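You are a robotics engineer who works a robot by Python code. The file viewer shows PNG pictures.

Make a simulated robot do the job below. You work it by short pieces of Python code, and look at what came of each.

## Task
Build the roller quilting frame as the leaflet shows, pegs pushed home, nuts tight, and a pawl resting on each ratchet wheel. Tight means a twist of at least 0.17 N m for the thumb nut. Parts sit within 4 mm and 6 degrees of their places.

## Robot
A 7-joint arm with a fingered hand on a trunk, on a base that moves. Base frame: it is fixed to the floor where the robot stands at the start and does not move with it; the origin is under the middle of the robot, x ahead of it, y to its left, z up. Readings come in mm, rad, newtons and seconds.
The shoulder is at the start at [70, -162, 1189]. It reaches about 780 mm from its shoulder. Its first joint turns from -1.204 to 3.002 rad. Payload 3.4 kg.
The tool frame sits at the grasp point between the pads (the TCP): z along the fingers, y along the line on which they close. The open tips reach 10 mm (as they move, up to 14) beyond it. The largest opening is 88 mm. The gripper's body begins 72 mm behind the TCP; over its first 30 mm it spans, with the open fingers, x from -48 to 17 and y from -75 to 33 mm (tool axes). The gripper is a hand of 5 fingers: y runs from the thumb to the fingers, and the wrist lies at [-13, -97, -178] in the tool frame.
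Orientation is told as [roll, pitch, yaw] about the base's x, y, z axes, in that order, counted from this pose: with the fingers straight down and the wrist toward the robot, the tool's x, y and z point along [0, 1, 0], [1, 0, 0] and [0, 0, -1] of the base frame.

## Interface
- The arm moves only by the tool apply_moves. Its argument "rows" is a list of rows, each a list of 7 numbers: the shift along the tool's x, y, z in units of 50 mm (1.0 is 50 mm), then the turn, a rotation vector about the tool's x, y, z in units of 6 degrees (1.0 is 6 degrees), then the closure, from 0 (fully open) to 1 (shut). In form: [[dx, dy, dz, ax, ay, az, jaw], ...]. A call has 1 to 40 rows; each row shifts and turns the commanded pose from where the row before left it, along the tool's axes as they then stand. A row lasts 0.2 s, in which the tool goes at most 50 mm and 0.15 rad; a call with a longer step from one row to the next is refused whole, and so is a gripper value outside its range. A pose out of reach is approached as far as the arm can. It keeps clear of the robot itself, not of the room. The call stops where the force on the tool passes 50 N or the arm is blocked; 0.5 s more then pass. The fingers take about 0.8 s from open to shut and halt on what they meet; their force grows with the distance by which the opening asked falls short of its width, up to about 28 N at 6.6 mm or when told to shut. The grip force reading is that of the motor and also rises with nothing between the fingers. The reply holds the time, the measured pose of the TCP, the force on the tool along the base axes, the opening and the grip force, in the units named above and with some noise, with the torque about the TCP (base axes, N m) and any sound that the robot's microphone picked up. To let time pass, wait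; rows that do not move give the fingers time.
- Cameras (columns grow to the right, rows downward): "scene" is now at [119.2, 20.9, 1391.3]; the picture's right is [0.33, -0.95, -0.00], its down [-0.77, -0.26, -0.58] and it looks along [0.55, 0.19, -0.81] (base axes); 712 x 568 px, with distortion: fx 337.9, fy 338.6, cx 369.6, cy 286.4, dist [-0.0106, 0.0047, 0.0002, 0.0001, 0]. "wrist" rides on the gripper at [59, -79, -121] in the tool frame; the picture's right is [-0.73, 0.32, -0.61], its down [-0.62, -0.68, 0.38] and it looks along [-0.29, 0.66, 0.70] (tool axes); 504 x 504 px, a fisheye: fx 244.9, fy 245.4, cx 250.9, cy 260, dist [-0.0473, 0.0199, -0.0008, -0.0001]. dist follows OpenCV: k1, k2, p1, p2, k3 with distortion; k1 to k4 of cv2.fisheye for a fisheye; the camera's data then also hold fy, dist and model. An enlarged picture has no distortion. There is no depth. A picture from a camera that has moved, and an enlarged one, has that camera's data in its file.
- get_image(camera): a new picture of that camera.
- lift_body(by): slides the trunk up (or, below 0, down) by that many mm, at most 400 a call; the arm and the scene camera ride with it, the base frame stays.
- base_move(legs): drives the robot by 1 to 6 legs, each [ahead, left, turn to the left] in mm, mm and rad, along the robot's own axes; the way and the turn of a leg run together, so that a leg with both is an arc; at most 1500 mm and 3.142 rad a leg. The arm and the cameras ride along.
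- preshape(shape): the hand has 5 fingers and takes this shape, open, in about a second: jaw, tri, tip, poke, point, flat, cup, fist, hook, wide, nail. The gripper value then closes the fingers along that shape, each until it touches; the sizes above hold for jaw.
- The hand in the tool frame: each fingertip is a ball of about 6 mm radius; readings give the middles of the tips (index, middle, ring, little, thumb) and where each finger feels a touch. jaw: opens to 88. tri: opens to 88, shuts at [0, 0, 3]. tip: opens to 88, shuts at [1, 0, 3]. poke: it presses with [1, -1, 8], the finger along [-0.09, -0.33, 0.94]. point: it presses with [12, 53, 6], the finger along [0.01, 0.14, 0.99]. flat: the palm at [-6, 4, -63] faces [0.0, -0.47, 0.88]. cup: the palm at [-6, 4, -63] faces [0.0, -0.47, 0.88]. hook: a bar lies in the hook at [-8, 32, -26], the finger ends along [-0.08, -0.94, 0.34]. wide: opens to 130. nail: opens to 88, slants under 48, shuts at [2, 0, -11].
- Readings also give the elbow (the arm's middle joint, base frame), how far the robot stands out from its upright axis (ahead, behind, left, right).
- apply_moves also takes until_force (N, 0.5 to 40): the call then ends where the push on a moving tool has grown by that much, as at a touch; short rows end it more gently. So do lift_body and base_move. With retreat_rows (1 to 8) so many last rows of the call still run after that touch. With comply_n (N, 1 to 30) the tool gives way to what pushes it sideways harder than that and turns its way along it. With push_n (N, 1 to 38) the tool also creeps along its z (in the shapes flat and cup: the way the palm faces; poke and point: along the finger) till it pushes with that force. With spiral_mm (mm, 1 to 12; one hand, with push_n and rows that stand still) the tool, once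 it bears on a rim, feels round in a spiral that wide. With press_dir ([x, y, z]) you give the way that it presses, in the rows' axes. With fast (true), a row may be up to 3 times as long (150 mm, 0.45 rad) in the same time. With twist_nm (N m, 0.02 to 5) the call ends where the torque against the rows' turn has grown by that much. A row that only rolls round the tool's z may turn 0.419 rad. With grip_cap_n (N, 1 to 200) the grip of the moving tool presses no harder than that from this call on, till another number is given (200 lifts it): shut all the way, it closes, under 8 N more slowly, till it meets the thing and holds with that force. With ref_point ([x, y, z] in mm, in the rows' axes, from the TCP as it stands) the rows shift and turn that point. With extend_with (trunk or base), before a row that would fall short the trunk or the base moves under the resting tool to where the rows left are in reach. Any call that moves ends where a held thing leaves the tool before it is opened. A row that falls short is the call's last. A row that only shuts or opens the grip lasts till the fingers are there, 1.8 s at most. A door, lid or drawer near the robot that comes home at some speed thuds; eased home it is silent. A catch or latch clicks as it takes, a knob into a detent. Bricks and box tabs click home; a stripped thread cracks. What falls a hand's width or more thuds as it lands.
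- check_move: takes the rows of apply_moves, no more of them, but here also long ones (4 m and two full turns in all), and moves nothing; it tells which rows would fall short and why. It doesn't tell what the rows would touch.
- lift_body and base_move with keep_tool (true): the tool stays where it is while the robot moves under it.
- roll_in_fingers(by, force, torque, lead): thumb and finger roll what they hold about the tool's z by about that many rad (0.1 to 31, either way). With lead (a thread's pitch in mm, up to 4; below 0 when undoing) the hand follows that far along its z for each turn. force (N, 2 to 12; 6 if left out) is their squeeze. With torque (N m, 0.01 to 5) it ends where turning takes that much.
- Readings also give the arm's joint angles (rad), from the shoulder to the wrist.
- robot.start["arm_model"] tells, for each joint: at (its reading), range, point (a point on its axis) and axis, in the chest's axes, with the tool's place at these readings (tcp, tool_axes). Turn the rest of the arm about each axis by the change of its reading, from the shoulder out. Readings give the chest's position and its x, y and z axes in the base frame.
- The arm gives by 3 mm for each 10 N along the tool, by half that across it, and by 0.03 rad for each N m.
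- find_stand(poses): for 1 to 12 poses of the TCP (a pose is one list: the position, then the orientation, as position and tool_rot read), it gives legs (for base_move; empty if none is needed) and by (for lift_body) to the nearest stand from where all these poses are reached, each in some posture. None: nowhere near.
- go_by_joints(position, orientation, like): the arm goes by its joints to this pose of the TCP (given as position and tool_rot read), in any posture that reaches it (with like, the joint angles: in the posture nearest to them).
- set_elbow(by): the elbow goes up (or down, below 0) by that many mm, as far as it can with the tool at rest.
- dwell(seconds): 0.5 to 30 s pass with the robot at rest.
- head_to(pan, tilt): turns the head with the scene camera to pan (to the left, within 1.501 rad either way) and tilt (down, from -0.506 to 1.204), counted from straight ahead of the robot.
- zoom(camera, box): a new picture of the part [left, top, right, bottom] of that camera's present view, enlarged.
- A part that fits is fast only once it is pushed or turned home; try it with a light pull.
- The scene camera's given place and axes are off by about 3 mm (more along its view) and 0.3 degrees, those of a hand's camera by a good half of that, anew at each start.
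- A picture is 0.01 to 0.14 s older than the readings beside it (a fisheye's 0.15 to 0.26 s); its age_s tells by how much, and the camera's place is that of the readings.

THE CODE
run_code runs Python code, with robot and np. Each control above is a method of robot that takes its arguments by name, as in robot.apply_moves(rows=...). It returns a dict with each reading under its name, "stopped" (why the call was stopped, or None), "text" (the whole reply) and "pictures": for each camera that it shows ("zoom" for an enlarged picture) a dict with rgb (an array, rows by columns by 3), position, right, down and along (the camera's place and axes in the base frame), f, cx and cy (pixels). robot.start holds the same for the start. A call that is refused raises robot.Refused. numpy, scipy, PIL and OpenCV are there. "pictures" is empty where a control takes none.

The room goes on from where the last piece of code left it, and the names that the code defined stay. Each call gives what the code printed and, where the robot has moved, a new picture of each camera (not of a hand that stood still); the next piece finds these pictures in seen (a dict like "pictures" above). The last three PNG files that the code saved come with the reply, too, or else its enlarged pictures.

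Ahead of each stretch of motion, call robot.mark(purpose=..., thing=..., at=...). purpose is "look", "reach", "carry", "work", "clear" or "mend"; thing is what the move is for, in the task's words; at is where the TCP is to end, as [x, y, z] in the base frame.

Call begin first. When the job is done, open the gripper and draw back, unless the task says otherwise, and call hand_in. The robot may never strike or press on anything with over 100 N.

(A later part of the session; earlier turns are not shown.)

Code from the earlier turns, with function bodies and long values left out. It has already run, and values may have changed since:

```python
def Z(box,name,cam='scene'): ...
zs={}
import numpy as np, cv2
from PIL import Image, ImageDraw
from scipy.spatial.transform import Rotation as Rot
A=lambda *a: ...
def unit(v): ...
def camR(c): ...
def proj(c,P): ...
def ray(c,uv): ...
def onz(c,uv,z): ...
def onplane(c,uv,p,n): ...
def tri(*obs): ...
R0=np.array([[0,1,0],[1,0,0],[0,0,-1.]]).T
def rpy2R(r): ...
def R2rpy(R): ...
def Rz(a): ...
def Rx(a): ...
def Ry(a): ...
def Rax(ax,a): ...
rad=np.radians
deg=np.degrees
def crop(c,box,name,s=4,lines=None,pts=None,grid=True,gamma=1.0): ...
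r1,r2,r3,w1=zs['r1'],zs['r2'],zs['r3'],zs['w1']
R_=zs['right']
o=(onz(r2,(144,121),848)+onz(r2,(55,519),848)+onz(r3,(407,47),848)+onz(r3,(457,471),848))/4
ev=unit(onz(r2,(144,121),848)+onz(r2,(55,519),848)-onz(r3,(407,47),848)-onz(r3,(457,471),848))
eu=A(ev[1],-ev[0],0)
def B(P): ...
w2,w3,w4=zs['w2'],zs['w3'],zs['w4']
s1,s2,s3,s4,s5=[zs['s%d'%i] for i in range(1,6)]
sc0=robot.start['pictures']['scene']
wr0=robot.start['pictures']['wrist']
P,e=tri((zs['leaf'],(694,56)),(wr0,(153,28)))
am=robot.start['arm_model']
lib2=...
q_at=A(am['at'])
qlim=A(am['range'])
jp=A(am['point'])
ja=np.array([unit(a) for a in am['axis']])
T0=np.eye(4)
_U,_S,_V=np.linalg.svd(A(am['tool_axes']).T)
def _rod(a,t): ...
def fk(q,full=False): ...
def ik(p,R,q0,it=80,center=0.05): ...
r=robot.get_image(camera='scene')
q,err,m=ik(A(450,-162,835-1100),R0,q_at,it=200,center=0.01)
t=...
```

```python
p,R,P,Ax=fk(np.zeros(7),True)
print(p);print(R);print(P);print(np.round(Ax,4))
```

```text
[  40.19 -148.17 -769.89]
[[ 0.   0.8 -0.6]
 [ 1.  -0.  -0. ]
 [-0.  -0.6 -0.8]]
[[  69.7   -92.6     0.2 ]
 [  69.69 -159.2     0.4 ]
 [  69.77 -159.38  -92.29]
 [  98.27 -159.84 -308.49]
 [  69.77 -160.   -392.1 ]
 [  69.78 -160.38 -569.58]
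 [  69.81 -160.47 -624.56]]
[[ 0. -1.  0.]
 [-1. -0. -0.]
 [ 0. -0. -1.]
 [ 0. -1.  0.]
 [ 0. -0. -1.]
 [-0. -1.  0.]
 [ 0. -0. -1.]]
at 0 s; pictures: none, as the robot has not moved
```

```python
lib3=r'''
_p0,_Rt0,_P0,_A0=fk(np.zeros(7),True)
SH=A(69.7,-159.2,0.4); E0=A(28.5,0,-309); F0=A(-28.5,0,-261.0); TW=_p0-_P0[5]
def ikall(p,R,n=72):
    """all solutions in chest frame; returns q (m,7), elbow (m,3), margin"""
    Rh=R@_Rt0.T; W=p-Rh@TW; d=W-SH; L=np.linalg.norm(d)
    a,b=np.linalg.norm(E0),np.linalg.norm(F0)
    c=(L*L-a*a-b*b)/(2*a*b)
    if abs(c)>1: return np.zeros((0,7)),np.zeros((0,3)),np.zeros(0)
    q4=np.arccos(c)+np.arctan2(28.5,309)+np.arctan2(28.5,261)
    R4=Ry(-q4); w0=unit(E0+R4@F0); dn=d/L
    ax=np.cross(w0,dn); Ra=Rax(ax,np.arctan2(np.linalg.norm(ax),w0@dn))
    ps=np.linspace(0,2*np.pi,n,endpoint=False)
    Rs=Rot.from_rotvec(ps[:,None]*dn).as_matrix()@Ra
    import warnings
    with warnings.catch_warnings():
        warnings.simplefilter('ignore')
        e=-Rot.from_matrix(Rs).as_euler('YXZ')
        w=-Rot.from_matrix(np.transpose(Rs@R4,(0,2,1))@Rh).as_euler('ZYZ')
    e2=np.stack([e[:,0]+np.pi,np.pi-e[:,1],e[:,2]+np.pi],1); w2=np.stack([w[:,0]+np.pi,-w[:,1],w[:,2]+np.pi],1)
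    Q=np.concatenate([np.c_[ee,np.full(n,q4),ww] for ee in (e,e2) for ww in (w,w2)])
    mid=qlim.mean(1); Q=(Q-mid+np.pi)%(2*np.pi)-np.pi+mid
    El=np.tile(SH+Rs@E0,(4,1))
    m=np.minimum(Q-qlim[:,0],qlim[:,1]-Q).min(1)
    ok=m>0
    return Q[ok],El[ok],m[ok]
def tochest(p,R,st):
    Rc=Rz(st[2]); return Rc.T@(A(p)-A(st[0],st[1],st[3])),Rc.T@R
def best(p,R,st,normal=True):
    Q,El,m=ikall(*tochest(p,R,st))
    ok=(El[:,1]<-150)|(El[:,0]>280)
    if normal: ok&=(Q[:,1]<1.45)
    if not ok.any(): return -1,None,None
    i=np.argmax(np.where(ok,m,-9)); return m[i],Q[i],El[i]
'''
open('lib3.py','w').write(lib3); exec(lib3)
Q,El,m=ikall(*fk(q_at)); print(len(Q)); i=np.argmin(np.linalg.norm(Q-q_at,axis=1)); print(Q[i],q_at)
TH=np.arctan2(eu[1],eu[0])
def Wd(u,v,z): return A(o[0],o[1],0)+u*eu+v*ev+A(0,0,z)
def stand(u,v,h,z): P=Wd(u,v,0); return (P[0],P[1],TH+rad(h),z)
def Rd(yaw): return Rz(TH+rad(yaw))@R0
print(B(A(0,0,0)))
poses=[(Wd(24,-198,885),Rd(0)),(Wd(24,-264,885),Rd(0)),(Wd(0,126,890),Rd(0)),(Wd(0,-126,890),Rd(0)),(Wd(0,126,950),Rd(0))]
for z in [1100,1189,1260,1330]:
  for u in [-520,-470]:
    for v in [0,80,160]:
      print(z,u,v,[round(best(p,R,stand(u,v,0,z))[0],2) for p,R in poses])
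for z in [1189,1260,1330,1400]:
  for v in [150,250,350,450]:
    print(z,v,[round(best(Wd(0,170,836),Rd(y),stand(-460,v,0,z))[0],2) for y in range(-180,181,30)])
```

```text
54
[-0.15  2.21  0.17  2.01  1.75 -0.75  0.68] [-0.16  2.2   0.18  2.01  1.74 -0.77  0.68]
[-601.27   42.22    0.  ]
1100 -520 0 [np.float64(0.48), np.float64(0.53), np.float64(0.33), np.float64(0.41), np.float64(0.33)]
1100 -520 80 [np.float64(0.55), np.float64(0.58), np.float64(0.39), np.float64(0.42), np.float64(0.38)]
1100 -520 160 [np.float64(0.61), np.float64(0.66), np.float64(0.37), np.float64(0.49), np.float64(0.4)]
1100 -470 0 [np.float64(0.4), np.float64(0.48), np.float64(0.31), np.float64(0.29), np.float64(0.31)]
1100 -470 80 [np.float64(0.46), np.float64(0.56), np.float64(0.35), np.float64(0.31), np.float64(0.38)]
1100 -470 160 [np.float64(0.53), np.float64(0.59), np.float64(0.3), np.float64(0.41), np.float64(0.33)]
1189 -520 0 [np.float64(0.53), np.float64(0.65), np.float64(0.31), np.float64(0.42), np.float64(0.32)]
1189 -520 80 [np.float64(0.66), np.float64(0.73), np.float64(0.34), np.float64(0.5), np.float64(0.37)]
1189 -520 160 [np.float64(0.76), np.float64(0.83), np.float64(0.35), np.float64(0.62), np.float64(0.36)]
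1189 -470 0 [np.float64(0.47), np.float64(0.57), np.float64(0.27), np.float64(0.33), np.float64(0.29)]
1189 -470 80 [np.float64(0.59), np.float64(0.71), np.float64(0.28), np.float64(0.4), np.float64(0.32)]
1189 -470 160 [np.float64(0.75), np.float64(0.83), np.float64(0.27), np.float64(0.5), np.float64(0.28)]
1260 -520 0 [np.float64(0.62), np.float64(0.75), np.float64(0.31), np.float64(0.46), np.float64(0.31)]
1260 -520 80 [np.float64(0.75), np.float64(0.87), np.float64(0.37), np.float64(0.59), np.float64(0.35)]
1260 -520 160 [np.float64(0.9), np.float64(0.97), np.float64(0.4), np.float64(0.73), np.float64(0.36)]
1260 -470 0 [np.float64(0.53), np.float64(0.69), np.float64(0.27), np.float64(0.38), np.float64(0.26)]
1260 -470 80 [np.float64(0.72), np.float64(0.84), np.float64(0.29), np.float64(0.5), np.float64(0.27)]
1260 -470 160 [np.float64(0.88), np.float64(0.98), np.float64(0.3), np.float64(0.64), np.float64(0.28)]
1330 -520 0 [np.float64(0.73), np.float64(0.85), np.float64(0.32), np.float64(0.56), np.float64(0.31)]
1330 -520 80 [np.float64(0.88), np.float64(1.0), np.float64(0.42), np.float64(0.7), np.float64(0.36)]
1330 -520 160 [np.float64(1.01), np.float64(0.85), np.float64(0.45), np.float64(0.86), np.float64(0.4)]
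1330 -470 0 [np.float64(0.64), np.float64(0.8), np.float64(0.28), np.float64(0.43), np.float64(0.27)]
1330 -470 80 [np.float64(0.81), np.float64(0.98), np.float64(0.31), np.float64(0.6), np.float64(0.29)]
1330 -470 160 [np.float64(1.02), np.float64(1.13), np.float64(0.33), np.float64(0.8), np.float64(0.3)]
1189 150 [-1, -1, -1, np.float64(0.03), np.float64(0.11), np.float64(0.16), np.float64(0.26), np.float64(0.49), np.float64(0.73), np.float64(0.75), np.float64(0.51), np.float64(0.19), -1]
1189 250 [np.float64(0.03), -1, np.float64(0.03), np.float64(0.07), np.float64(0.11), np.float64(0.13), np.float64(0.29), np.float64(0.52), np.float64(0.68), np.float64(0.7), np.float64(0.44), np.float64(0.19), np.float64(0.03)]
1189 350 [np.float64(0.01), np.float64(0.02), np.float64(0.05), np.float64(0.06), np.float64(0.08), np.float64(0.17), np.float64(0.42), np.float64(0.56), np.float64(0.76), np.float64(0.61), np.float64(0.34), np.float64(0.11), np.float64(0.01)]
1189 450 [np.float64(0.02), np.float64(0.14), np.float64(0.04), np.float64(0.08), np.float64(0.11), np.float64(0.28), np.float64(0.55), np.float64(0.72), np.float64(0.75), np.float64(0.46), np.float64(0.16), -1, np.float64(0.02)]
1260 150 [-1, -1, -1, np.float64(0.03), np.float64(0.09), np.float64(0.17), np.float64(0.28), np.float64(0.56), np.float64(0.83), np.float64(0.76), np.float64(0.51), np.float64(0.15), -1]
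1260 250 [np.float64(0.0), -1, np.float64(0.04), np.float64(0.08), np.float64(0.1), np.float64(0.15), np.float64(0.33), np.float64(0.7), np.float64(0.87), np.float64(0.75), np.float64(0.46), np.float64(0.18), np.float64(0.0)]
1260 350 [np.float64(0.01), np.float64(0.04), np.float64(0.06), np.float64(0.12), np.float64(0.13), np.float64(0.22), np.float64(0.5), np.float64(0.74), np.float64(0.93), np.float64(0.67), np.float64(0.35), np.float64(0.11), np.float64(0.01)]
1260 450 [-1, np.float64(0.2), np.float64(0.08), np.float64(0.13), np.float64(0.17), np.float64(0.37), np.float64(0.74), np.float64(0.9), np.float64(0.84), np.float64(0.48), np.float64(0.16), -1, -1]
1330 150 [-1, -1, -1, np.float64(0.02), np.float64(0.11), np.float64(0.2), np.float64(0.36), np.float64(0.68), np.float64(0.83), np.float64(0.73), np.float64(0.45), -1, -1]
1330 250 [-1, -1, np.float64(0.02), np.float64(0.1), np.float64(0.14), np.float64(0.21), np.float64(0.43), np.float64(0.82), np.float64(0.99), np.float64(0.77), np.float64(0.42), -1, -1]
1330 350 [-1, np.float64(0.09), np.float64(0.11), np.float64(0.13), np.float64(0.16), np.float64(0.29), np.float64(0.62), np.float64(0.98), np.float64(0.95), np.float64(0.65), np.float64(0.28), -1, -1]
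1330 450 [-1, np.float64(0.12), np.float64(0.15), np.float64(0.19), np.float64(0.27), np.float64(0.47), np.float64(0.87), np.float64(1.12), np.float64(0.86), np.float64(0.42), -1, -1, -1]
1400 150 [-1, -1, -1, -1, -1, np.float64(0.3), np.float64(0.5), np.float64(0.68), np.float64(0.68), np.float64(0.5), -1, -1, -1]
1400 250 [-1, -1, -1, np.float64(0.17), np.float64(0.21), np.float64(0.35), np.float64(0.61), np.float64(0.93), np.float64(0.9), np.float64(0.61), -1, -1, -1]
1400 350 [-1, -1, -1, np.float64(0.24), np.float64(0.28), np.float64(0.5), np.float64(0.77), np.float64(1.1), np.float64(0.9), np.float64(0.34), -1, -1, -1]
1400 450 [-1, -1, -1, np.float64(0.33), np.float64(0.41), np.float64(0.62), np.float64(1.03), np.float64(0.96), np.float64(0.51), -1, -1, -1, -1]
at 0 s; pictures: none, as the robot has not moved
```

```python
for uv,z in [((496,453),10),((603,551),10),((563,377),10),((567,420),450),((620,345),450),((680,290),800),((476,418),0),((200,392),0)]:
    print(uv,B(onz(sc0,uv,z)))
def search(poses,us=(-520,-480,-445),vs=range(-100,700,50),hs=range(-45,91,15),zs_=(1189,1260,1330),top=8):
    out=[]
    for z in zs_:
      for u in us:
        for v in vs:
          for h in hs:
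            st=stand(u,v,h,z); ms=[]
            for p,R in poses:
                m=best(p,R,st)[0]; ms.append(round(float(m),2))
                if m<0: break
            if min(ms)>0: out.append((min(ms),(u,v,h,z),ms))
    out.sort(key=lambda t:-t[0])
    for t in out[:top]: print(t)
    return out
print('uprights')
up=[(Wd(0,126,890),Rd(90)),(Wd(24,-264,885),Rd(90)),(Wd(24,-264,1020),Rd(90)),(Wd(0,126,960),Rd(90))]
out=search(up,vs=range(-50,300,50),hs=(0,15,30))
print([t for t in out if t[1][3]==1189][:6])
print('peg yaw180 pick')
out=search([(Wd(-122,475,832),Rd(180))],vs=range(100,500,50),hs=range(0,91,15),us=(-480,-445))
print('peg yaw180 insert')
out=search([(Wd(0,170,834),Rd(180)),(Wd(0,235,834),Rd(180))],vs=range(-200,300,50),hs=range(0,91,15),us=(-480,-445))
```

```text
(496, 453) [-194.75 -398.35   10.  ]
(603, 551) [-446.2  -715.02   10.  ]
(563, 377) [ 137.08 -706.97   10.  ]
(567, 420) [-180.97 -455.73  450.  ]
(620, 345) [  65.68 -664.2   450.  ]
(680, 290) [  13.1  -570.91  800.  ]
(476, 418) [ -73.49 -334.27    0.  ]
(200, 392) [-108.95  797.27    0.  ]
uprights
(0.5, (-445, -50, 15, 1330), [0.76, 0.66, 0.5, 0.78])
(0.48, (-480, -50, 15, 1330), [0.7, 0.59, 0.48, 0.78])
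(0.44, (-445, -50, 0, 1260), [0.47, 0.57, 0.44, 0.51])
(0.43, (-445, 0, 0, 1330), [0.56, 0.49, 0.43, 0.63])
(0.42, (-445, 0, 15, 1330), [0.84, 0.57, 0.42, 0.8])
(0.4, (-520, -50, 15, 1330), [0.61, 0.44, 0.4, 0.72])
(0.4, (-445, -50, 0, 1330), [0.4, 0.59, 0.52, 0.47])
(0.38, (-480, -50, 0, 1260), [0.41, 0.5, 0.38, 0.46])
[(0.33, (-445, -50, 0, 1189), [0.51, 0.51, 0.33, 0.53]), (0.3, (-480, -50, 0, 1189), [0.46, 0.43, 0.3, 0.48]), (0.27, (-480, -50, 30, 1189), [0.74, 0.28, 0.27, 0.71]), (0.24, (-445, 0, 0, 1189), [0.65, 0.42, 0.24, 0.66]), (0.23, (-445, -50, 30, 1189), [0.64, 0.23, 0.29, 0.57]), (0.23, (-445, 0, 30, 1189), [0.54, 0.25, 0.23, 0.47])]
peg yaw180 pick
(0.86, (-480, 350, 90, 1330), [0.86])
(0.86, (-445, 300, 90, 1330), [0.86])
(0.85, (-480, 450, 75, 1330), [0.85])
(0.82, (-445, 250, 90, 1330), [0.82])
(0.8, (-445, 350, 75, 1330), [0.8])
(0.8, (-445, 350, 90, 1330), [0.8])
(0.79, (-480, 300, 90, 1330), [0.79])
(0.76, (-480, 400, 75, 1330), [0.76])
peg yaw180 insert
(0.58, (-445, 250, 75, 1330), [0.58, 0.58])
(0.56, (-445, 150, 90, 1330), [0.56, 0.56])
(0.56, (-445, 200, 75, 1330), [0.59, 0.56])
(0.54, (-445, 100, 90, 1330), [0.57, 0.54])
(0.53, (-445, 150, 75, 1330), [0.57, 0.53])
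(0.53, (-445, 200, 90, 1330), [0.53, 0.57])
(0.49, (-445, 50, 90, 1330), [0.55, 0.49])
(0.49, (-445, 100, 75, 1330), [0.54, 0.49])
at 0 s; pictures: none, as the robot has not moved
```

```python
lib4=r'''
LAST={}
def rec(r):
    if 'position' in r: LAST.clear(); LAST.update({k:v for k,v in r.items() if k!='pictures'})
    return r
def pose(r=None):
    r=r or LAST; return A(r['position']),rpy2R(r['tool_rot'])
def show(r=None):
    r=r or LAST; p,R=pose(r)
    rp=deg(R2rpy(Rz(-TH)@R))
    F=A(r['wrist_force']); T=A(r['wrist_torque'])
    print('t',r['time'],'B',B(p),'rpy',rp,'F',Rz(-TH)@F,'T',Rz(-TH)@T,'w',r['width'],'g',r['grip_force'],'q',A(r['joint angles']),'stop:',r.get('stopped'))
    known=('stopped','time','position','tool_rot','wrist_force','wrist_torque','width','grip_force','shape','fingertips','joint angles','elbow','trunk travel left (down, up)','robot x, y, heading','stands out','chest position','chest axes','head pan, tilt','pictures','text','arm_model')
    ex={k:v for k,v in r.items() if k not in known}
    if ex: print('   ',ex)
def curstand():
    x,y,h=LAST['robot x, y, heading']; return (x,y,h,LAST['chest position'][2])
def leg_to(st):
    x,y,h=LAST['robot x, y, heading']; d=(Rz(-h)@A(st[0]-x,st[1]-y,0))[:2]; t=st[2]-h
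    if abs(t)>1e-4:
        V=np.array([[np.sin(t),-(1-np.cos(t))],[1-np.cos(t),np.sin(t)]])/t; d=np.linalg.solve(V,d)
    return [float(d[0]),float(d[1]),float(t)]
def mark(purpose,thing,at): robot.mark(purpose=purpose,thing=thing,at=[float(v) for v in at])
'''
open('lib4.py','w').write(lib4); exec(lib4)
rec(robot.start)
S1=stand(-475,-10,15,1290)
for p,R in up+[(Wd(0,-126,890),Rd(90))]: print(best(p,R,S1))
mark('reach','upright',Wd(24,-264,1000))
r=rec(robot.lift_body(by=100)); print(r['text'])
print(leg_to(S1),S1)
r=rec(robot.base_move(legs=[leg_to(S1)])); print(r['text']); show()
```

```text
(np.float64(0.8275887303402887), array([ 1.17,  0.48, -1.73,  1.4 ,  1.58, -0.59, -0.51]), array([ 332.24, -276.76, -115.98]))
(np.float64(0.5087982337513632), array([ 1.27,  1.15, -2.06,  1.15, -0.48,  0.9 ,  1.19]), array([ 208.17, -431.05,  -56.33]))
(np.float64(0.3374576231195845), array([ 1.8 ,  1.36, -2.19,  1.45,  2.38, -1.08, -1.57]), array([ 159.64, -456.17,    4.2 ]))
(np.float64(0.742422854480957), array([ 1.32,  0.54, -1.72,  1.57,  1.57, -0.67, -0.36]), array([ 338.78, -294.68,  -73.99]))
(np.float64(0.7480943051870459), array([ 1.08,  1.1 , -1.69,  1.56,  2.07, -0.67, -1.28]), array([ 214.37, -421.7 ,  -79.97]))
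time: 1.8
position: [463.3, -304.8, 1236.8]
tool_rot: [0.0, -0.001, 0.001]
wrist_force: [-0.1, -0.6, 0.0]
wrist_torque: [-0.02, 0.0, -0.01]
width: 87.5
grip_force: 0.0
shape: jaw
fingertips: [[5.5, 49.1, 1.7], [-9.8, 50.3, 3.1], [-23.3, 50.2, -0.2], [-35.4, 46.7, -15.5], [0.9, -49.8, 1.4]]
joint angles: [-0.155, 2.199, 0.18, 2.002, 1.744, -0.764, 0.675]
elbow: [125.4, -406.0, 1467.8]
trunk travel left (down, up): [-775.0, 165.0]
robot x, y, heading: [-1.2, 2.4, -0.006]
stands out: [528.0, 261.0, 261.0, 488.0]
chest position: [0.8, -3.5, 1287.4]
chest axes: [[1.0, 0.0, -0.0004], [0.0, 1.0, 0.0022], [0.0004, -0.0022, 1.0]]
head pan, tilt: [0.332, 0.948]
[126.83306595825933, -58.318790267383235, 0.476881816095869] (np.float64(134.36296033955995), np.float64(-24.87382471884584), np.float64(0.470881816095869), 1290)
time: 3.9
position: [688.6, -82.2, 1238.0]
tool_rot: [0.001, 0.0, 0.48]
wrist_force: [0.8, -0.2, -0.1]
wrist_torque: [0.0, -0.02, 0.0]
width: 87.5
grip_force: 0.0
shape: jaw
fingertips: [[5.5, 49.1, 1.7], [-9.8, 50.3, 3.1], [-23.3, 50.2, -0.2], [-35.4, 46.7, -15.5], [0.9, -49.8, 1.4]]
joint angles: [-0.154, 2.199, 0.18, 2.004, 1.744, -0.766, 0.677]
elbow: [435.4, -330.5, 1467.8]
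trunk travel left (down, up): [-774.0, 166.0]
robot x, y, heading: [136.8, -22.9, 0.478]
stands out: [528.0, 261.0, 261.0, 488.0]
chest position: [138.7, -28.4, 1288.2]
chest axes: [[0.8873, 0.4612, -0.0009], [-0.4612, 0.8873, 0.0023], [0.0018, -0.0016, 1.0]]
head pan, tilt: [0.332, 0.948]
t 3.9 B [  55.27 -181.12 1238.  ] rpy [ 0.06  0.   15.52] F [ 0.74 -0.36 -0.1 ] T [-0.   -0.02  0.  ] w 87.5 g 0.0 q [-0.15  2.2   0.18  2.    1.74 -0.77  0.68] stop: None
at 4 s; pictures: scene, wrist
```

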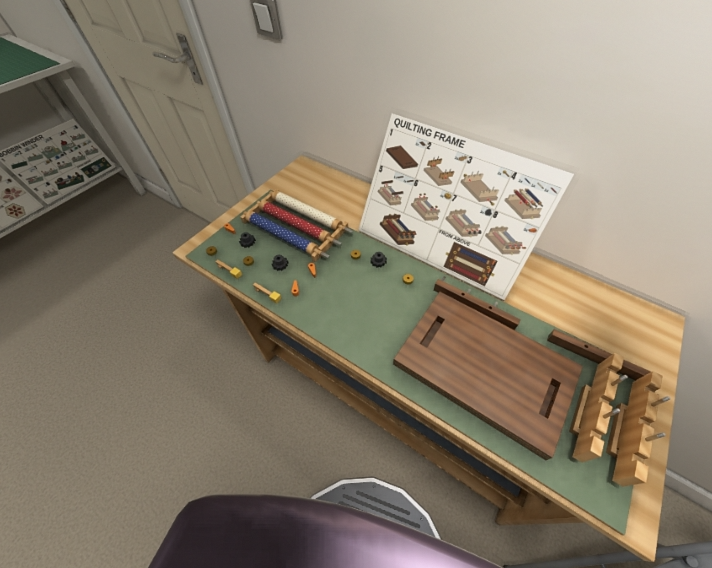

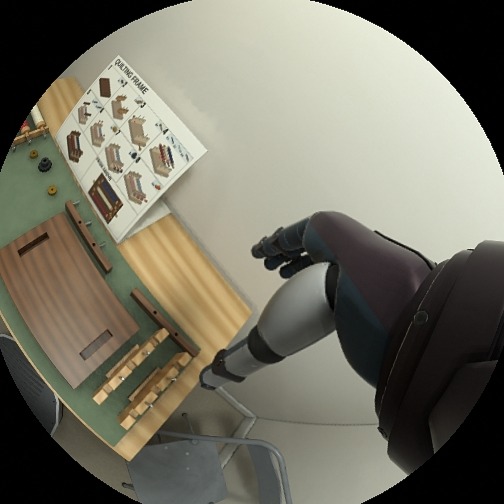

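```python
lib5=r'''
PICS={}
def Zb(cam,box,name,save=True):
    r=robot.zoom(camera=cam,box=[int(round(v)) for v in box]); p=r['pictures']['zoom']; p['cam']=cam; p['st']=dict(LAST); PICS[name]=p
    if save: Image.fromarray(p['rgb']).save(name+'.png')
    return p
def G(cam,name=None):
    p=robot.get_image(camera=cam)['pictures'][cam]; p['cam']=cam; p['st']=dict(LAST)
    if name: PICS[name]=p
    return p
def Zp(cam,P,half,name,save=True):
    """zoom round world point(s); half = half width in px of the plain picture"""
    c=G(cam); uv=proj(c,A(P).reshape(-1,3)); m=(uv.min(0)+uv.max(0))/2
    H,Wi=c['rgb'].shape[:2]; hx=half; hy=half*H/Wi
    m[0]=np.clip(m[0],hx,Wi-hx); m[1]=np.clip(m[1],hy,H-hy)
    return Zb(cam,[m[0]-hx,m[1]-hy,m[0]+hx,m[1]+hy],name,save)
'''
open('lib5.py','w').write(lib5); exec(lib5)
for k,v in zs.items(): v['cam']='wrist' if k[0]=='w' else 'scene'; v['st']=dict(robot.start); v['st'].pop('pictures',None); PICS[k]=v
a=Zp('scene',Wd(0,0,848),110,'b1')
b=Zp('scene',Wd(20,-220,870),80,'b2')
c=Zp('wrist',Wd(20,-170,870),65,'b3')
d=Zp('wrist',Wd(30,90,850),55,'b4',False)
e=Zp('scene',Wd(40,120,850),60,'b5',False)
f=Zp('scene',Wd(0,-120,850),60,'b6',False)
def boxl(c,s,R=np.eye(3)):
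    c=A(c); h=A(s)/2; L=[]
    for ax in range(3):
        i,j=[k for k in range(3) if k!=ax]
        for si in (-1,1):
            for sj in (-1,1):
                a=np.zeros(3); a[i]=si*h[i]; a[j]=sj*h[j]; b=a.copy(); a[ax]=-h[ax]; b[ax]=h[ax]; L.append([c+R@a,c+R@b])
    return L
RB=Rz(TH)
Ls=boxl(Wd(0,0,834),(201.2,322.4,28),RB)+boxl(Wd(0,126,837),(81,17,22),RB)+boxl(Wd(0,-126,837),(81,17,22),RB)
crop(a,(0,0,712,571),'b1',s=1.4,lines=Ls,grid=False)
crop(c,(0,0,504,504),'b3',s=1.6,lines=Ls,grid=False)
```

```text
at 4 s; pictures: b2.png, b1.png, b3.png
```

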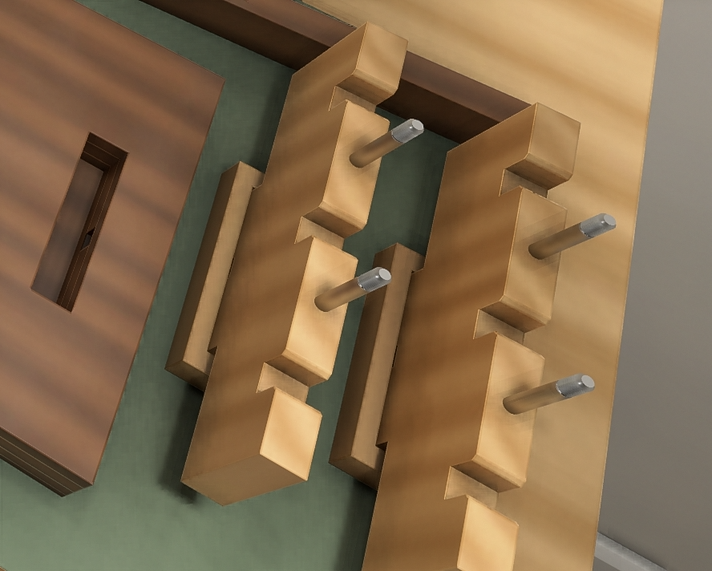

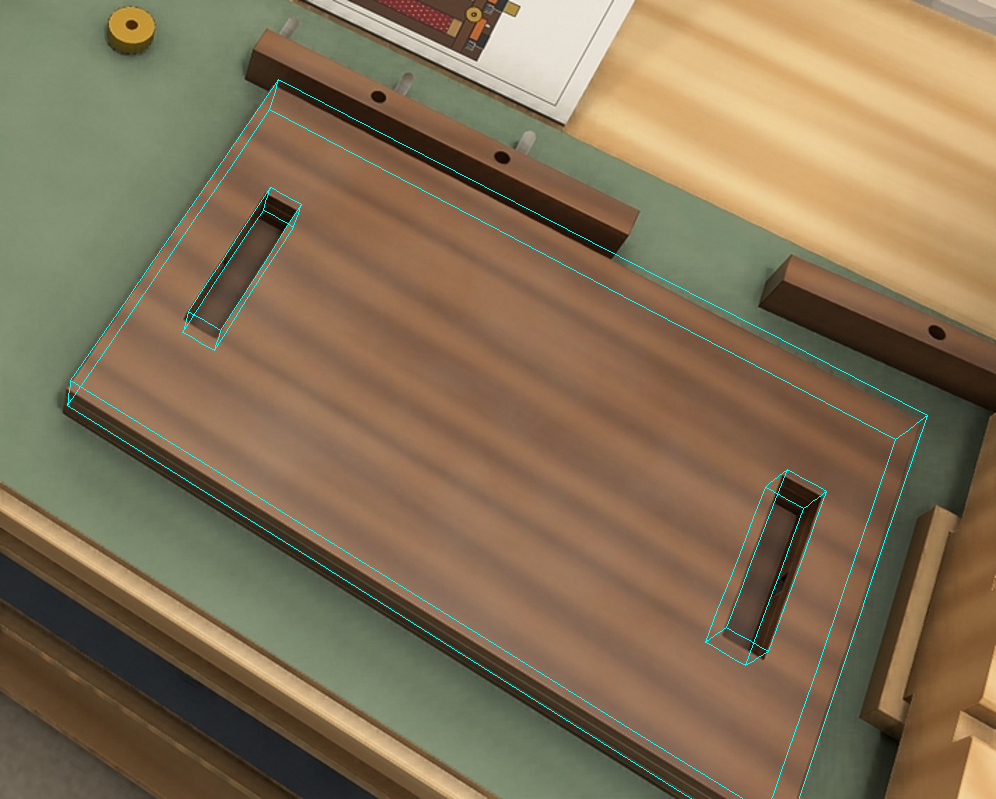

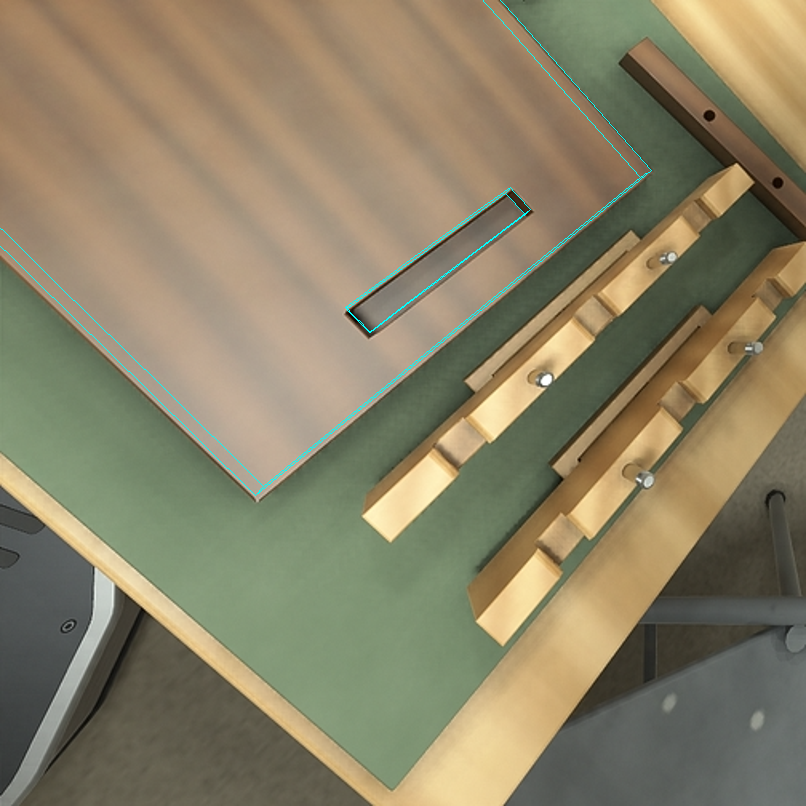

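```python
lib6=r'''
from scipy.ndimage import map_coordinates, gaussian_filter
import copy
def seg(a,b): return ('s',A(a),A(b))
def circ(c,ax,r): return ('c',A(c),A(ax),r)
def cyl(a,b,r): return ('y',A(a),A(b),r)
def rect(x0,x1,y0,y1,z): 
    P=[(x0,y0,z),(x1,y0,z),(x1,y1,z),(x0,y1,z)]; return [seg(P[i],P[(i+1)%4]) for i in range(4)]
def boxe(lo,hi):
    return rect(lo[0],hi[0],lo[1],hi[1],lo[2])+rect(lo[0],hi[0],lo[1],hi[1],hi[2])+[seg((x,y,lo[2]),(x,y,hi[2])) for x in (lo[0],hi[0]) for y in (lo[1],hi[1])]
def sb(lo,hi): return ('b',A(lo),A(hi))
def perp(ax):
    ax=unit(ax); a=np.cross(ax,[0,0,1.]) if abs(ax[2])<.9 else np.cross(ax,[0,1.,0]); a=unit(a); return a,np.cross(ax,a)
# ---- models: D is the dict of sizes; return edges, solids in the part's own frame
def m_board(D):  # origin: middle of the top face
    w,l,h,mw,mt,mv,md=D['board']
    E=rect(-w/2,w/2,-l/2,l/2,0)+rect(-w/2,w/2,-l/2,l/2,-h)+[seg((x,y,0),(x,y,-h)) for x in(-w/2,w/2) for y in (-l/2,l/2)]
    S=[sb((-w/2,-l/2,-h),(-mw/2,l/2,0)),sb((mw/2,-l/2,-h),(w/2,l/2,0)),sb((-w/2,-mv+mt/2,-h),(w/2,mv-mt/2,0)),sb((-w/2,mv+mt/2,-h),(w/2,l/2,0)),sb((-w/2,-l/2,-h),(w/2,-mv-mt/2,0))]
    for s in (-1,1): E+=rect(-mw/2,mw/2,s*mv-mt/2,s*mv+mt/2,0)
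    return E,S
def m_upright(D):  # origin: middle of the shoulder plane
    w,t,h,nw,nd,sp,sr,sh,tw,td=D['upright']
    xs=[-w/2,-sp-nw/2,-sp+nw/2,-nw/2,nw/2,sp-nw/2,sp+nw/2,w/2]; E=[]; S=[sb((-w/2,-t/2,0),(w/2,t/2,h-nd)),sb((-tw/2,-t/2,-td),(tw/2,t/2,1))]
    for i in range(4):
        a,b=xs[2*i],xs[2*i+1]; S.append(sb((a,-t/2,0),(b,t/2,h)))
        for y in (-t/2,t/2): E.append(seg((a+1,y,h),(b-1,y,h)))
    for x in (-w/2,w/2):
        E+=[seg((x,-t/2,h),(x,t/2,h)),seg((x,-t/2,0),(x,t/2,0))]
        for y in (-t/2,t/2): E+=[seg((x,y,0),(x,y,h)),seg((x,y,0),(np.sign(x)*tw/2,y,0))]
    for x in (-sp,0,sp):
        for y in (-t/2,t/2): E+=[seg((x-nw/2,y,h-nd),(x+nw/2,y,h-nd)),seg((x-nw/2,y,h-nd),(x-nw/2,y,h-2)),seg((x+nw/2,y,h-nd),(x+nw/2,y,h-2))]
    for x in (-sp/2,sp/2):
        E+=[cyl((x,0,h),(x,0,h+sh-2),sr),circ((x,0,h),(0,0,1),sr)]; S.append(('y',A(x,0,h),A(x,0,h+sh),sr))
    return E,S
def m_upright_t(D):
    w,t,h,nw,nd,sp,sr,sh,tw,td=D['upright']; E,S=m_upright(D)
    E+=rect(-tw/2,tw/2,-t/2,t/2,-td)+[seg((x,y,0),(x,y,-td)) for x in (-tw/2,tw/2) for y in (-t/2,t/2)]
    return E,S
def m_rail(D):  # origin: middle of the bottom face; x along; pins toward -y
    w,t,h,hr=D['rail']; sp=D['upright'][5]
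    E=boxe((-w/2,-t/2,0),(w/2,t/2,h))+[circ((x,0,h),(0,0,1),hr) for x in (-sp/2,sp/2)]
    return E,[sb((-w/2,-t/2,0),(w/2,t/2,h))]
def m_railp(D):
    E,S=m_rail(D); w,t,h,hr=D['rail']; sp=D['upright'][5]; px,pz,pl,pr=D['pin']
    for k in (-1,0,1):
        a,b=A(px+k*sp,-t/2,pz),A(px+k*sp,-t/2-pl,pz); E+=[cyl(a,b+A(0,1.5,0),pr),circ(a,(0,1,0),pr)]; S.append(('y',a,b,pr))
    return E,S
def T6(x): return A(x[:3]),Rot.from_rotvec(x[3:6]).as_matrix()
def P6(p,R): return np.r_[p,Rot.from_matrix(R).as_rotvec()]
def fixcam(c,D=None):
    D=D or PAR; d=D['cam_'+c['cam']]; R=camR(c); pos=A(c['position'])+R@d[:3]; R=R@Rot.from_rotvec(d[3:]).as_matrix()
    k=c.get('grp')
    if k and k in D:
        g=D[k]; pos=pos+g[:3]; R=Rot.from_rotvec(g[3:]).as_matrix()@R
    n=dict(c); n.update(position=pos,right=R[:,0],down=R[:,1],along=R[:,2]); return n
def epts(e,t,eye):
    if e[0]=='s': return e[1]+t[:,None]*(e[2]-e[1]), np.tile(unit(e[2]-e[1]),(len(t),1))
    if e[0]=='c':
        a,b=perp(e[2]); an=2*np.pi*t[:,None]; return e[1]+e[3]*(np.cos(an)*a+np.sin(an)*b), -np.sin(an)*a+np.cos(an)*b
    if e[0]=='y':
        ax=unit(e[2]-e[1]); v=eye-e[1]; v=v-(v@ax)*ax; d=np.linalg.norm(v); v/=d; w=np.cross(ax,v); r=e[3]; cs=min(r/d,1)
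        s=np.where(t<.5,-1,1)[:,None]; tt=(t*2%1)[:,None]
        return e[1]+tt*(e[2]-e[1])+r*(cs*v+s*np.sqrt(1-cs*cs)*w), np.tile(ax,(len(t),1))
def elen(e): return np.linalg.norm(e[2]-e[1]) if e[0]=='s' else (2*np.pi*e[3] if e[0]=='c' else 2*np.linalg.norm(e[2]-e[1]))
def hidden(P,eye,S,eps=0.25):
    d=eye-P; h=np.zeros(len(P),bool)
    for s in S:
        if s[0]=='b':
            with np.errstate(all='ignore'):
                t1=(s[1]+eps-P)/d; t2=(s[2]-eps-P)/d
            tn=np.minimum(t1,t2).max(1); tf=np.maximum(t1,t2).min(1); h|=(tn<tf)&(tf>0)&(tn<1)
        else:
            L=np.linalg.norm(s[2]-s[1]); ax=(s[2]-s[1])/L; q=P-s[1]; qa=q@ax; da=d@ax; qp=q-qa[:,None]*ax; dp=d-da[:,None]*ax
            a=(dp*dp).sum(1); b=(qp*dp).sum(1); c=(qp*qp).sum(1)-(s[3]-eps)**2; disc=b*b-a*c
            with np.errstate(all='ignore'):
                sq=np.sqrt(np.maximum(disc,0)); t1=(-b-sq)/a; t2=(-b+sq)/a; u1=(eps-qa)/da; u2=(L-eps-qa)/da
            tn=np.maximum(t1,np.minimum(u1,u2)); tf=np.minimum(t2,np.maximum(u1,u2)); h|=(disc>0)&(tn<tf)&(tf>0)&(tn<1)
    return h
def opose(ob,c,D):
    p,R=T6(D[ob[1]])
    if len(ob)>2 and ob[2]=='held':
        tp,tR=pose(c['st']); p=tp+tR@p; R=tR@R
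    return p,R
def samples(c,obs,occ,D,step=7):
    cc=fixcam(c,D); eye=cc['position']; H,Wi=c['rgb'].shape[:2]; out=[]
    sol=[(opose(ob,c,D),ob[0](D)[1]) for ob in list(obs)+list(occ)]
    for io,ob in enumerate(obs):
        p,R=opose(ob,c,D); E,_=ob[0](D); el=R.T@(eye-p)
        for ie,e in enumerate(E):
            Pl,_=epts(e,np.linspace(0.01,.49 if e[0]=='y' else .99,9),el); Pw=Pl@R.T+p
            if ((Pw-eye)@cc['along']).min()<5: continue
            L=np.linalg.norm(np.diff(proj(cc,Pw),axis=0),axis=1).sum()*(2 if e[0]=='y' else 1)
            n=int(min(L/step,60 if e[0]!='s' else 40))
            if n<1: continue
            if e[0]=='y': n+=n%2
            if e[0]=='c': n=max(n,8)
            t=(np.arange(n)+.5)/n; Pl,Tl=epts(e,t,el); Pw=Pl@R.T+p
            uv=proj(cc,Pw); tg=proj(cc,Pw+0.1*Tl@R.T)-uv; tg/=np.maximum(1e-9,np.linalg.norm(tg,axis=1))[:,None]
            ok=(uv[:,0]>4)&(uv[:,1]>4)&(uv[:,0]<Wi-5)&(uv[:,1]<H-5)
            for (sp_,sR),S in sol:
                if ok.any(): ok&=~hidden((Pw-sp_)@sR,sR.T@(eye-sp_),S)
            if c.get('mask') is not None and ok.any():
                ii=np.clip(uv.round().astype(int),0,[Wi-1,H-1]); ok&=~c['mask'][ii[:,1],ii[:,0]]
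            if ok.any(): out.append([io,ie,t[ok],uv[ok],np.c_[-tg[ok,1],tg[ok,0]]])
    return out
def measure(c,sm,rng,thr=2.0):
    if 'flt' not in c: c['flt']=gaussian_filter(np.sqrt(c['rgb'].astype(np.float32)/255)*255,(0.7,0.7,0))
    im=c['flt']; s=np.arange(-rng-1,rng+1.01,0.25); out=[]
    for io,ie,t,uv,n in sm:
        tg=np.c_[n[:,1],-n[:,0]]
        X=uv[:,None,None,:]+s[None,:,None,None]*n[:,None,None,:]+np.array([-2,-1,0,1,2.])[None,None,:,None]*tg[:,None,None,:]
        pr=np.stack([map_coordinates(im[...,k],[X[...,1],X[...,0]],order=1,mode='nearest').mean(2) for k in range(3)],-1)
        g=np.linalg.norm(pr[:,8:]-pr[:,:-8],axis=2)/2; ss=s[4:-4]
        pk=np.zeros_like(g,bool); pk[:,1:-1]=(g[:,1:-1]>=g[:,:-2])&(g[:,1:-1]>g[:,2:])
        sc=np.where(pk,g*np.exp(-.5*(ss/(0.7*rng))**2),0); i=sc.argmax(1); ar=np.arange(len(i)); i=np.clip(i,1,g.shape[1]-2)
        ok=(sc[ar,i]>0)&(g[ar,i]>thr); den=g[ar,i-1]-2*g[ar,i]+g[ar,i+1]
        d=ss[i]+0.25*np.where(den<0,0.5*(g[ar,i-1]-g[ar,i+1])/np.where(den<0,den,1),0)
        if ok.any(): out.append([io,ie,t[ok],(uv+d[:,None]*n)[ok],n[ok],np.minimum(1,g[ar,i]/10)[ok]])
    return out
def vres(c,obs,ms,D,cache=None):
    cc=fixcam(c,D); eye=cc['position']; Ps=[]; loc={}
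    if not ms: return np.zeros(0)
    for io,ie,t,uv,n,w in ms:
        if io not in loc:
            ob=obs[io]; p,R=opose(ob,c,D)
            if cache is not None and ob[0] in cache: E=cache[ob[0]]
            else:
                E=ob[0](D)[0]
                if cache is not None: cache[ob[0]]=E
            loc[io]=(p,R,E,R.T@(eye-p))
        p,R,E,el=loc[io]; e=E[ie]
        Pl=e[1]+t[:,None]*(e[2]-e[1]) if e[0]=='s' else epts(e,t,el)[0]
        Ps.append(Pl@R.T+p)
    d=proj(cc,np.concatenate(Ps))-np.concatenate([m[3] for m in ms])
    return (d*np.concatenate([m[4] for m in ms])).sum(1)*np.concatenate([m[5] for m in ms])
def fit(views,free,rngs=(10,6,3,2),D=None,verbose=True,extra=None,step=7,sig=1.0):
    """views: (picture, objects, occluders); free: name -> sigma (0 = fixed) or (sigma, mean)"""
    D=D if D is not None else PAR; names=list(free); sg=[]; mu=[]
    for k in names:
        f=free[k]; s,m=f if isinstance(f,tuple) else (f,D[k]); sg.append(np.broadcast_to(A(s),np.shape(D[k])).copy()); mu.append(A(m).copy())
    sgv=np.concatenate(sg); muv=np.concatenate(mu); idx=np.where(sgv>0)[0]; off=np.cumsum([0]+[len(s) for s in sg]); own=np.searchsorted(off,idx,side='right')-1
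    x=np.concatenate([A(D[k]) for k in names])
    def mk(x):
        d=dict(D); d.update({k:x[off[i]:off[i+1]] for i,k in enumerate(names)}); return d
    def dep(v,k):
        if k.startswith('cam_'): return k=='cam_'+v[0]['cam']
        if k.startswith('g_'): return v[0].get('grp')==k
        if k.startswith('p_'): return any(ob[1]==k for ob in v[1])
        return True
    for rng in rngs:
        d=mk(x); MS=[measure(v[0],samples(v[0],v[1],v[2] if len(v)>2 else [],d,step),rng) for v in views]
        J=None
        for it in range(5):
            d=mk(x); ch={}; rs=[vres(v[0],v[1],m,d,ch) for v,m in zip(views,MS)]; ro=np.cumsum([0]+[len(r) for r in rs]); r=np.concatenate(rs)
            re=extra(d) if extra else np.zeros(0)
            if J is None or it==2:
                J=np.zeros((len(r),len(idx))); Je=np.zeros((len(re),len(idx)))
                for j,i in enumerate(idx):
                    h=min(sgv[i]*1e-2,1e-2); x2=x.copy(); x2[i]+=h; d2=mk(x2); ch={}
                    for iv,(v,m) in enumerate(zip(views,MS)):
                        if dep(v,names[own[j]]): J[ro[iv]:ro[iv+1],j]=(vres(v[0],v[1],m,d2,ch)-rs[iv])/h
                    if extra: Je[:,j]=(extra(d2)-re)/h
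            cs=max(0.5,rng/4); w=1/(1+(r/cs)**2)/sig**2/4
            Hs=J.T@(w[:,None]*J)+np.diag(1/sgv[idx]**2)+Je.T@Je; gr=J.T@(w*r)+(x-muv)[idx]/sgv[idx]**2+Je.T@re
            x[idx]-=np.linalg.solve(Hs,gr)
    sd=np.zeros(len(x)); sd[idx]=np.sqrt(np.diag(np.linalg.inv(Hs)))
    for i,k in enumerate(names):
        D[k]=x[off[i]:off[i+1]].copy()
        if verbose:
            s=sd[off[i]:off[i+1]]
            if k[:2] in('g_','ca'): print(k,D[k][:3],deg(D[k][3:]),'+-',s[:3],deg(s[3:]))
            elif k[:2]=='p_': print(k,B(D[k][:3]),'rpy',deg(Rot.from_matrix(Rz(-TH)@T6(D[k])[1]).as_euler('xyz')),'+-',s[:3],deg(s[3:]))
            else: print(k,D[k],'+-',s)
    if verbose: print('n,med',[(len(r),round(float(np.median(np.abs(r))),2)) for r in rs if len(r)])
    return MS
def over(v,name,s=1.5,box=None,D=None,gamma=1.0):
    D=D or PAR; c=v[0]; H,Wi=c['rgb'].shape[:2]; box=box or (0,0,Wi,H); I=crop(c,box,name,s=s,grid=box!=(0,0,Wi,H),gamma=gamma); Dr=ImageDraw.Draw(I)
    for io,ie,t,uv,n in samples(c,v[1],v[2] if len(v)>2 else [],D,step=3):
        for p in uv:
            x,y=(p[0]-int(box[0])+.5)*s-.5,(p[1]-int(box[1])+.5)*s-.5; Dr.ellipse([x-.7,y-.7,x+.7,y+.7],fill=(0,255,255))
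    I.save(name+'.png'); return I
SP=lambda t,r:[t,t,t,rad(r),rad(r),rad(r)]
FLAT=lambda t,r,tz=None:[t,t,t if tz is None else tz,0,0,rad(r)]
'''
open('lib6.py','w').write(lib6); exec(lib6)
PAR={'cam_scene':np.zeros(6),'cam_wrist':np.zeros(6),'board':A(200,320,28,81,17,126,22),'upright':A(200,16,60,13,12,66,3,39,80,20),'rail':A(200,16,28,3.5),'pin':A(24,14,22,3),
 'p_board':P6(Wd(0,0,848),RB),'p_upA':P6(Wd(24,-197.5,842),Rz(TH+rad(1.1))),'p_upB':P6(Wd(24,-263,842),Rz(TH+rad(1.1))),'p_rail1':P6(Wd(124.5,80.5,820),Rz(TH+rad(91.1))),'p_rail2':P6(Wd(150,-188,820),Rz(TH+rad(91.1)))}
OB=[(m_board,'p_board'),(m_upright,'p_upA'),(m_upright,'p_upB'),(m_rail,'p_rail2'),(m_railp,'p_rail1')]
names0=['r1','r2','r3','right','w1','w2','w3','w4']; names1=['b1','b2','b3','b4','b5','b6']
for k in names0: PICS[k]['grp']='g_0'+PICS[k]['cam'][0]
for k in names1: PICS[k]['grp']='g_1'+PICS[k]['cam'][0]
for k in ['g_0s','g_0w','g_1s','g_1w']: PAR[k]=np.zeros(6)
V=[(PICS[k],OB) for k in names0+names1]
import time; t0=time.time()
# coarse: each group by itself
for g in ['g_0s','g_0w','g_1s','g_1w']:
    fit([v for v in V if v[0]['grp']==g],{g:SP(3,0.3)},rngs=(12,8,4),step=14)
print(time.time()-t0)
over(V[9],'o1');over(V[5],'o2');over(V[11],'o3')
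```

```text
g_0s [2.87 5.04 1.63] [-0.33  0.23 -0.24] +- [0.39 0.76 0.5 ] [0.04 0.04 0.04]
n,med [(363, 0.89), (203, 0.56), (249, 0.66), (345, 0.4)]
g_0w [ 5.47 -1.09 -2.9 ] [ 0.42  0.66 -0.14] +- [0.49 0.37 0.57] [0.06 0.07 0.03]
n,med [(298, 0.72), (306, 1.16), (289, 0.67), (220, 1.12)]
g_1s [6.75 3.95 1.79] [-0.22  0.24 -0.19] +- [0.65 0.83 0.51] [0.05 0.06 0.03]
n,med [(314, 0.57), (337, 1.08), (184, 0.7), (176, 1.23)]
g_1w [ 0.69  3.17 -4.45] [-0.12  0.   -0.24] +- [1.45 1.29 0.63] [0.14 0.16 0.06]
n,med [(234, 0.38), (168, 0.61)]
11.290641784667969
at 4 s; pictures: o1.png, o2.png, o3.png
```

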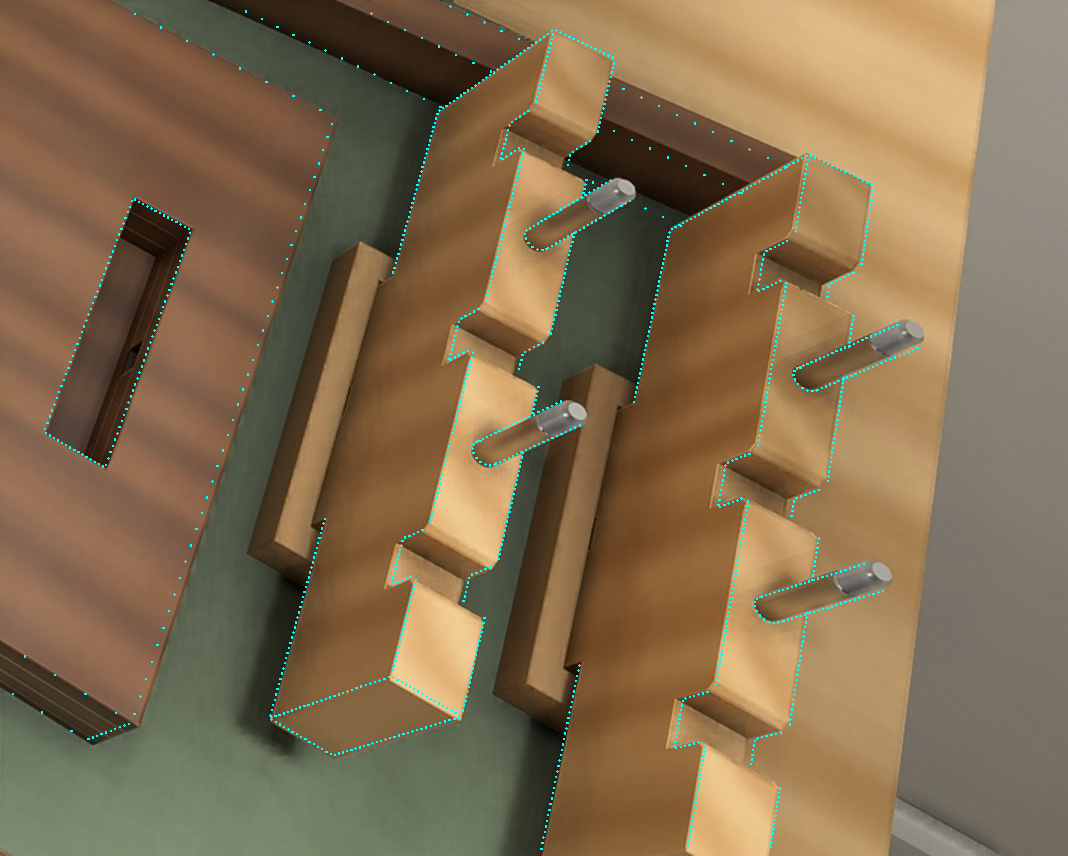

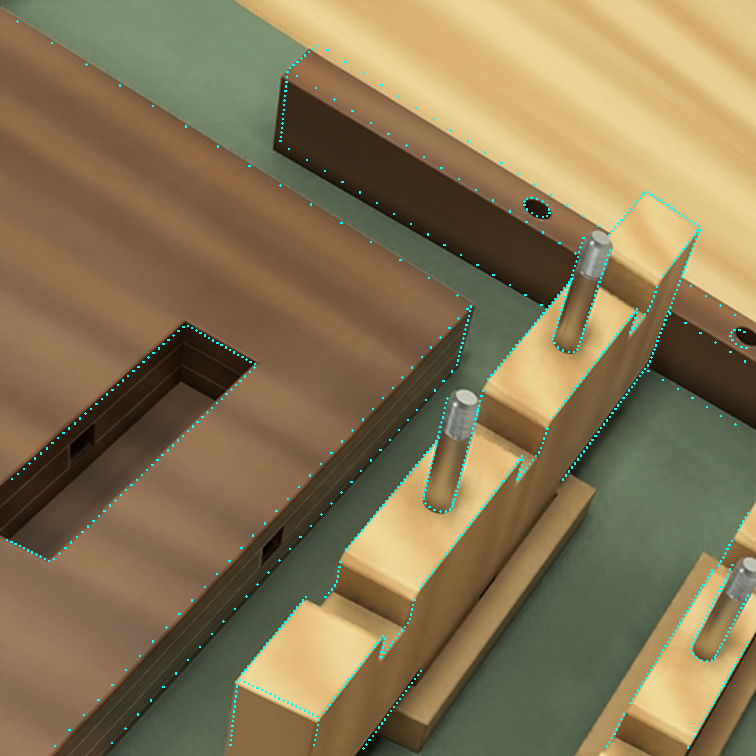

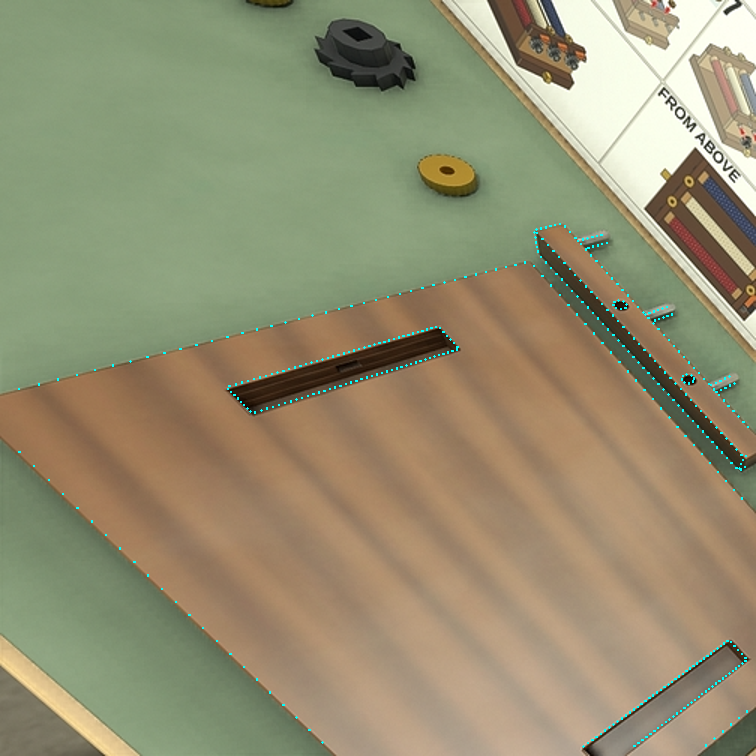

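```python
Z6=np.zeros(6)
PAR['upright'][4]=14; PAR['board'][2]=30; PAR['rail'][2]=30; PAR['p_rail1'][2]-=2; PAR['p_rail2'][2]-=2; PAR['pin'][1]+=2
free={'cam_scene':(SP(3,0.3),Z6),'cam_wrist':(SP(1.7,0.17),Z6),'board':[3,3,3,2,1,3,0],'upright':[3,1,3,2,3,2,.5,0,2,0],'rail':[3,1,3,1],'pin':[5,5,0,1],
 'p_board':FLAT(8,1),'p_upA':[8,8,8,.01,.01,.03],'p_upB':[8,8,8,.01,.01,.03],'p_rail1':FLAT(8,2),'p_rail2':FLAT(8,2)}
for g in ['g_0s','g_0w','g_1s','g_1w']: free[g]=(SP(0.4,0.04),Z6)
t0=time.time()
fr=dict(free)
for g in ['g_0s','g_0w','g_1s','g_1w']: fr[g]=(SP(3,0.3),Z6)
fit(V,fr,rngs=(7,4),step=12,verbose=False)
fit(V,free,rngs=(4,2.5,2),step=10); print(time.time()-t0)
over(V[9],'o1');over(V[5],'o2');over(V[1],'o3')
```

```text
cam_scene [ 1.36 -1.37 -1.29] [-0.06  0.13 -0.14] +- [1.05 1.22 1.4 ] [0.07 0.09 0.1 ]
cam_wrist [-0.59 -0.25  1.46] [-0.21 -0.12  0.04] +- [1.35 1.21 1.29] [0.09 0.08 0.09]
board [200.33 320.67  28.38  81.31  17.06 125.42  22.  ] +- [0.51 0.77 0.25 0.31 0.1  0.3  0.  ]
upright [200.86  16.14  58.04  13.28  14.48  66.31   2.94  39.    80.    20.  ] +- [0.54 0.07 0.24 0.3  0.23 0.2  0.04 0.   2.   0.  ]
rail [200.81  16.07  27.76   3.54] +- [0.56 0.13 0.16 0.11]
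pin [26.11 16.71 22.    3.04] +- [0.3 1.4 0.  0.2]
p_board [ -3.07  -2.31 852.8 ] rpy [0.   0.   0.21] +- [1.25 1.18 1.72] [0.   0.   0.12]
p_upA [  20.54 -198.53  847.73] rpy [0.07 0.12 1.2 ] +- [1.43 1.37 1.73] [0.08 0.11 0.12]
p_upB [  22.09 -263.81  847.43] rpy [0.07 0.11 1.2 ] +- [1.51 1.46 1.75] [0.11 0.13 0.12]
p_rail1 [121.21  78.14 824.5 ] rpy [ 0.    0.   91.16] +- [1.46 1.35 1.85] [0.   0.   0.14]
p_rail2 [ 148.66 -189.95  824.45] rpy [ 0.    0.   94.25] +- [1.68 1.52 1.84] [0.   0.   0.14]
g_0s [-0.3   0.05 -0.05] [-0.01  0.02  0.01] +- [0.36 0.37 0.34] [0.03 0.03 0.03]
g_0w [ 0.3  -0.19 -0.06] [-0.01 -0.01 -0.01] +- [0.37 0.37 0.36] [0.04 0.04 0.03]
g_1s [0.31 0.08 0.09] [ 0.01 -0.01 -0.01] +- [0.36 0.37 0.34] [0.03 0.03 0.03]
g_1w [-0.32  0.06 -0.01] [0.   0.02 0.01] +- [0.37 0.37 0.36] [0.04 0.04 0.03]
n,med [(519, 0.2), (247, 0.35), (342, 0.26), (494, 0.25), (394, 0.22), (406, 0.2), (398, 0.13), (299, 0.13), (395, 0.16), (489, 0.23), (313, 0.26), (222, 0.3), (216, 0.18), (237, 0.25)]
32.23280143737793
at 4 s; pictures: o1.png, o2.png, o3.png
```

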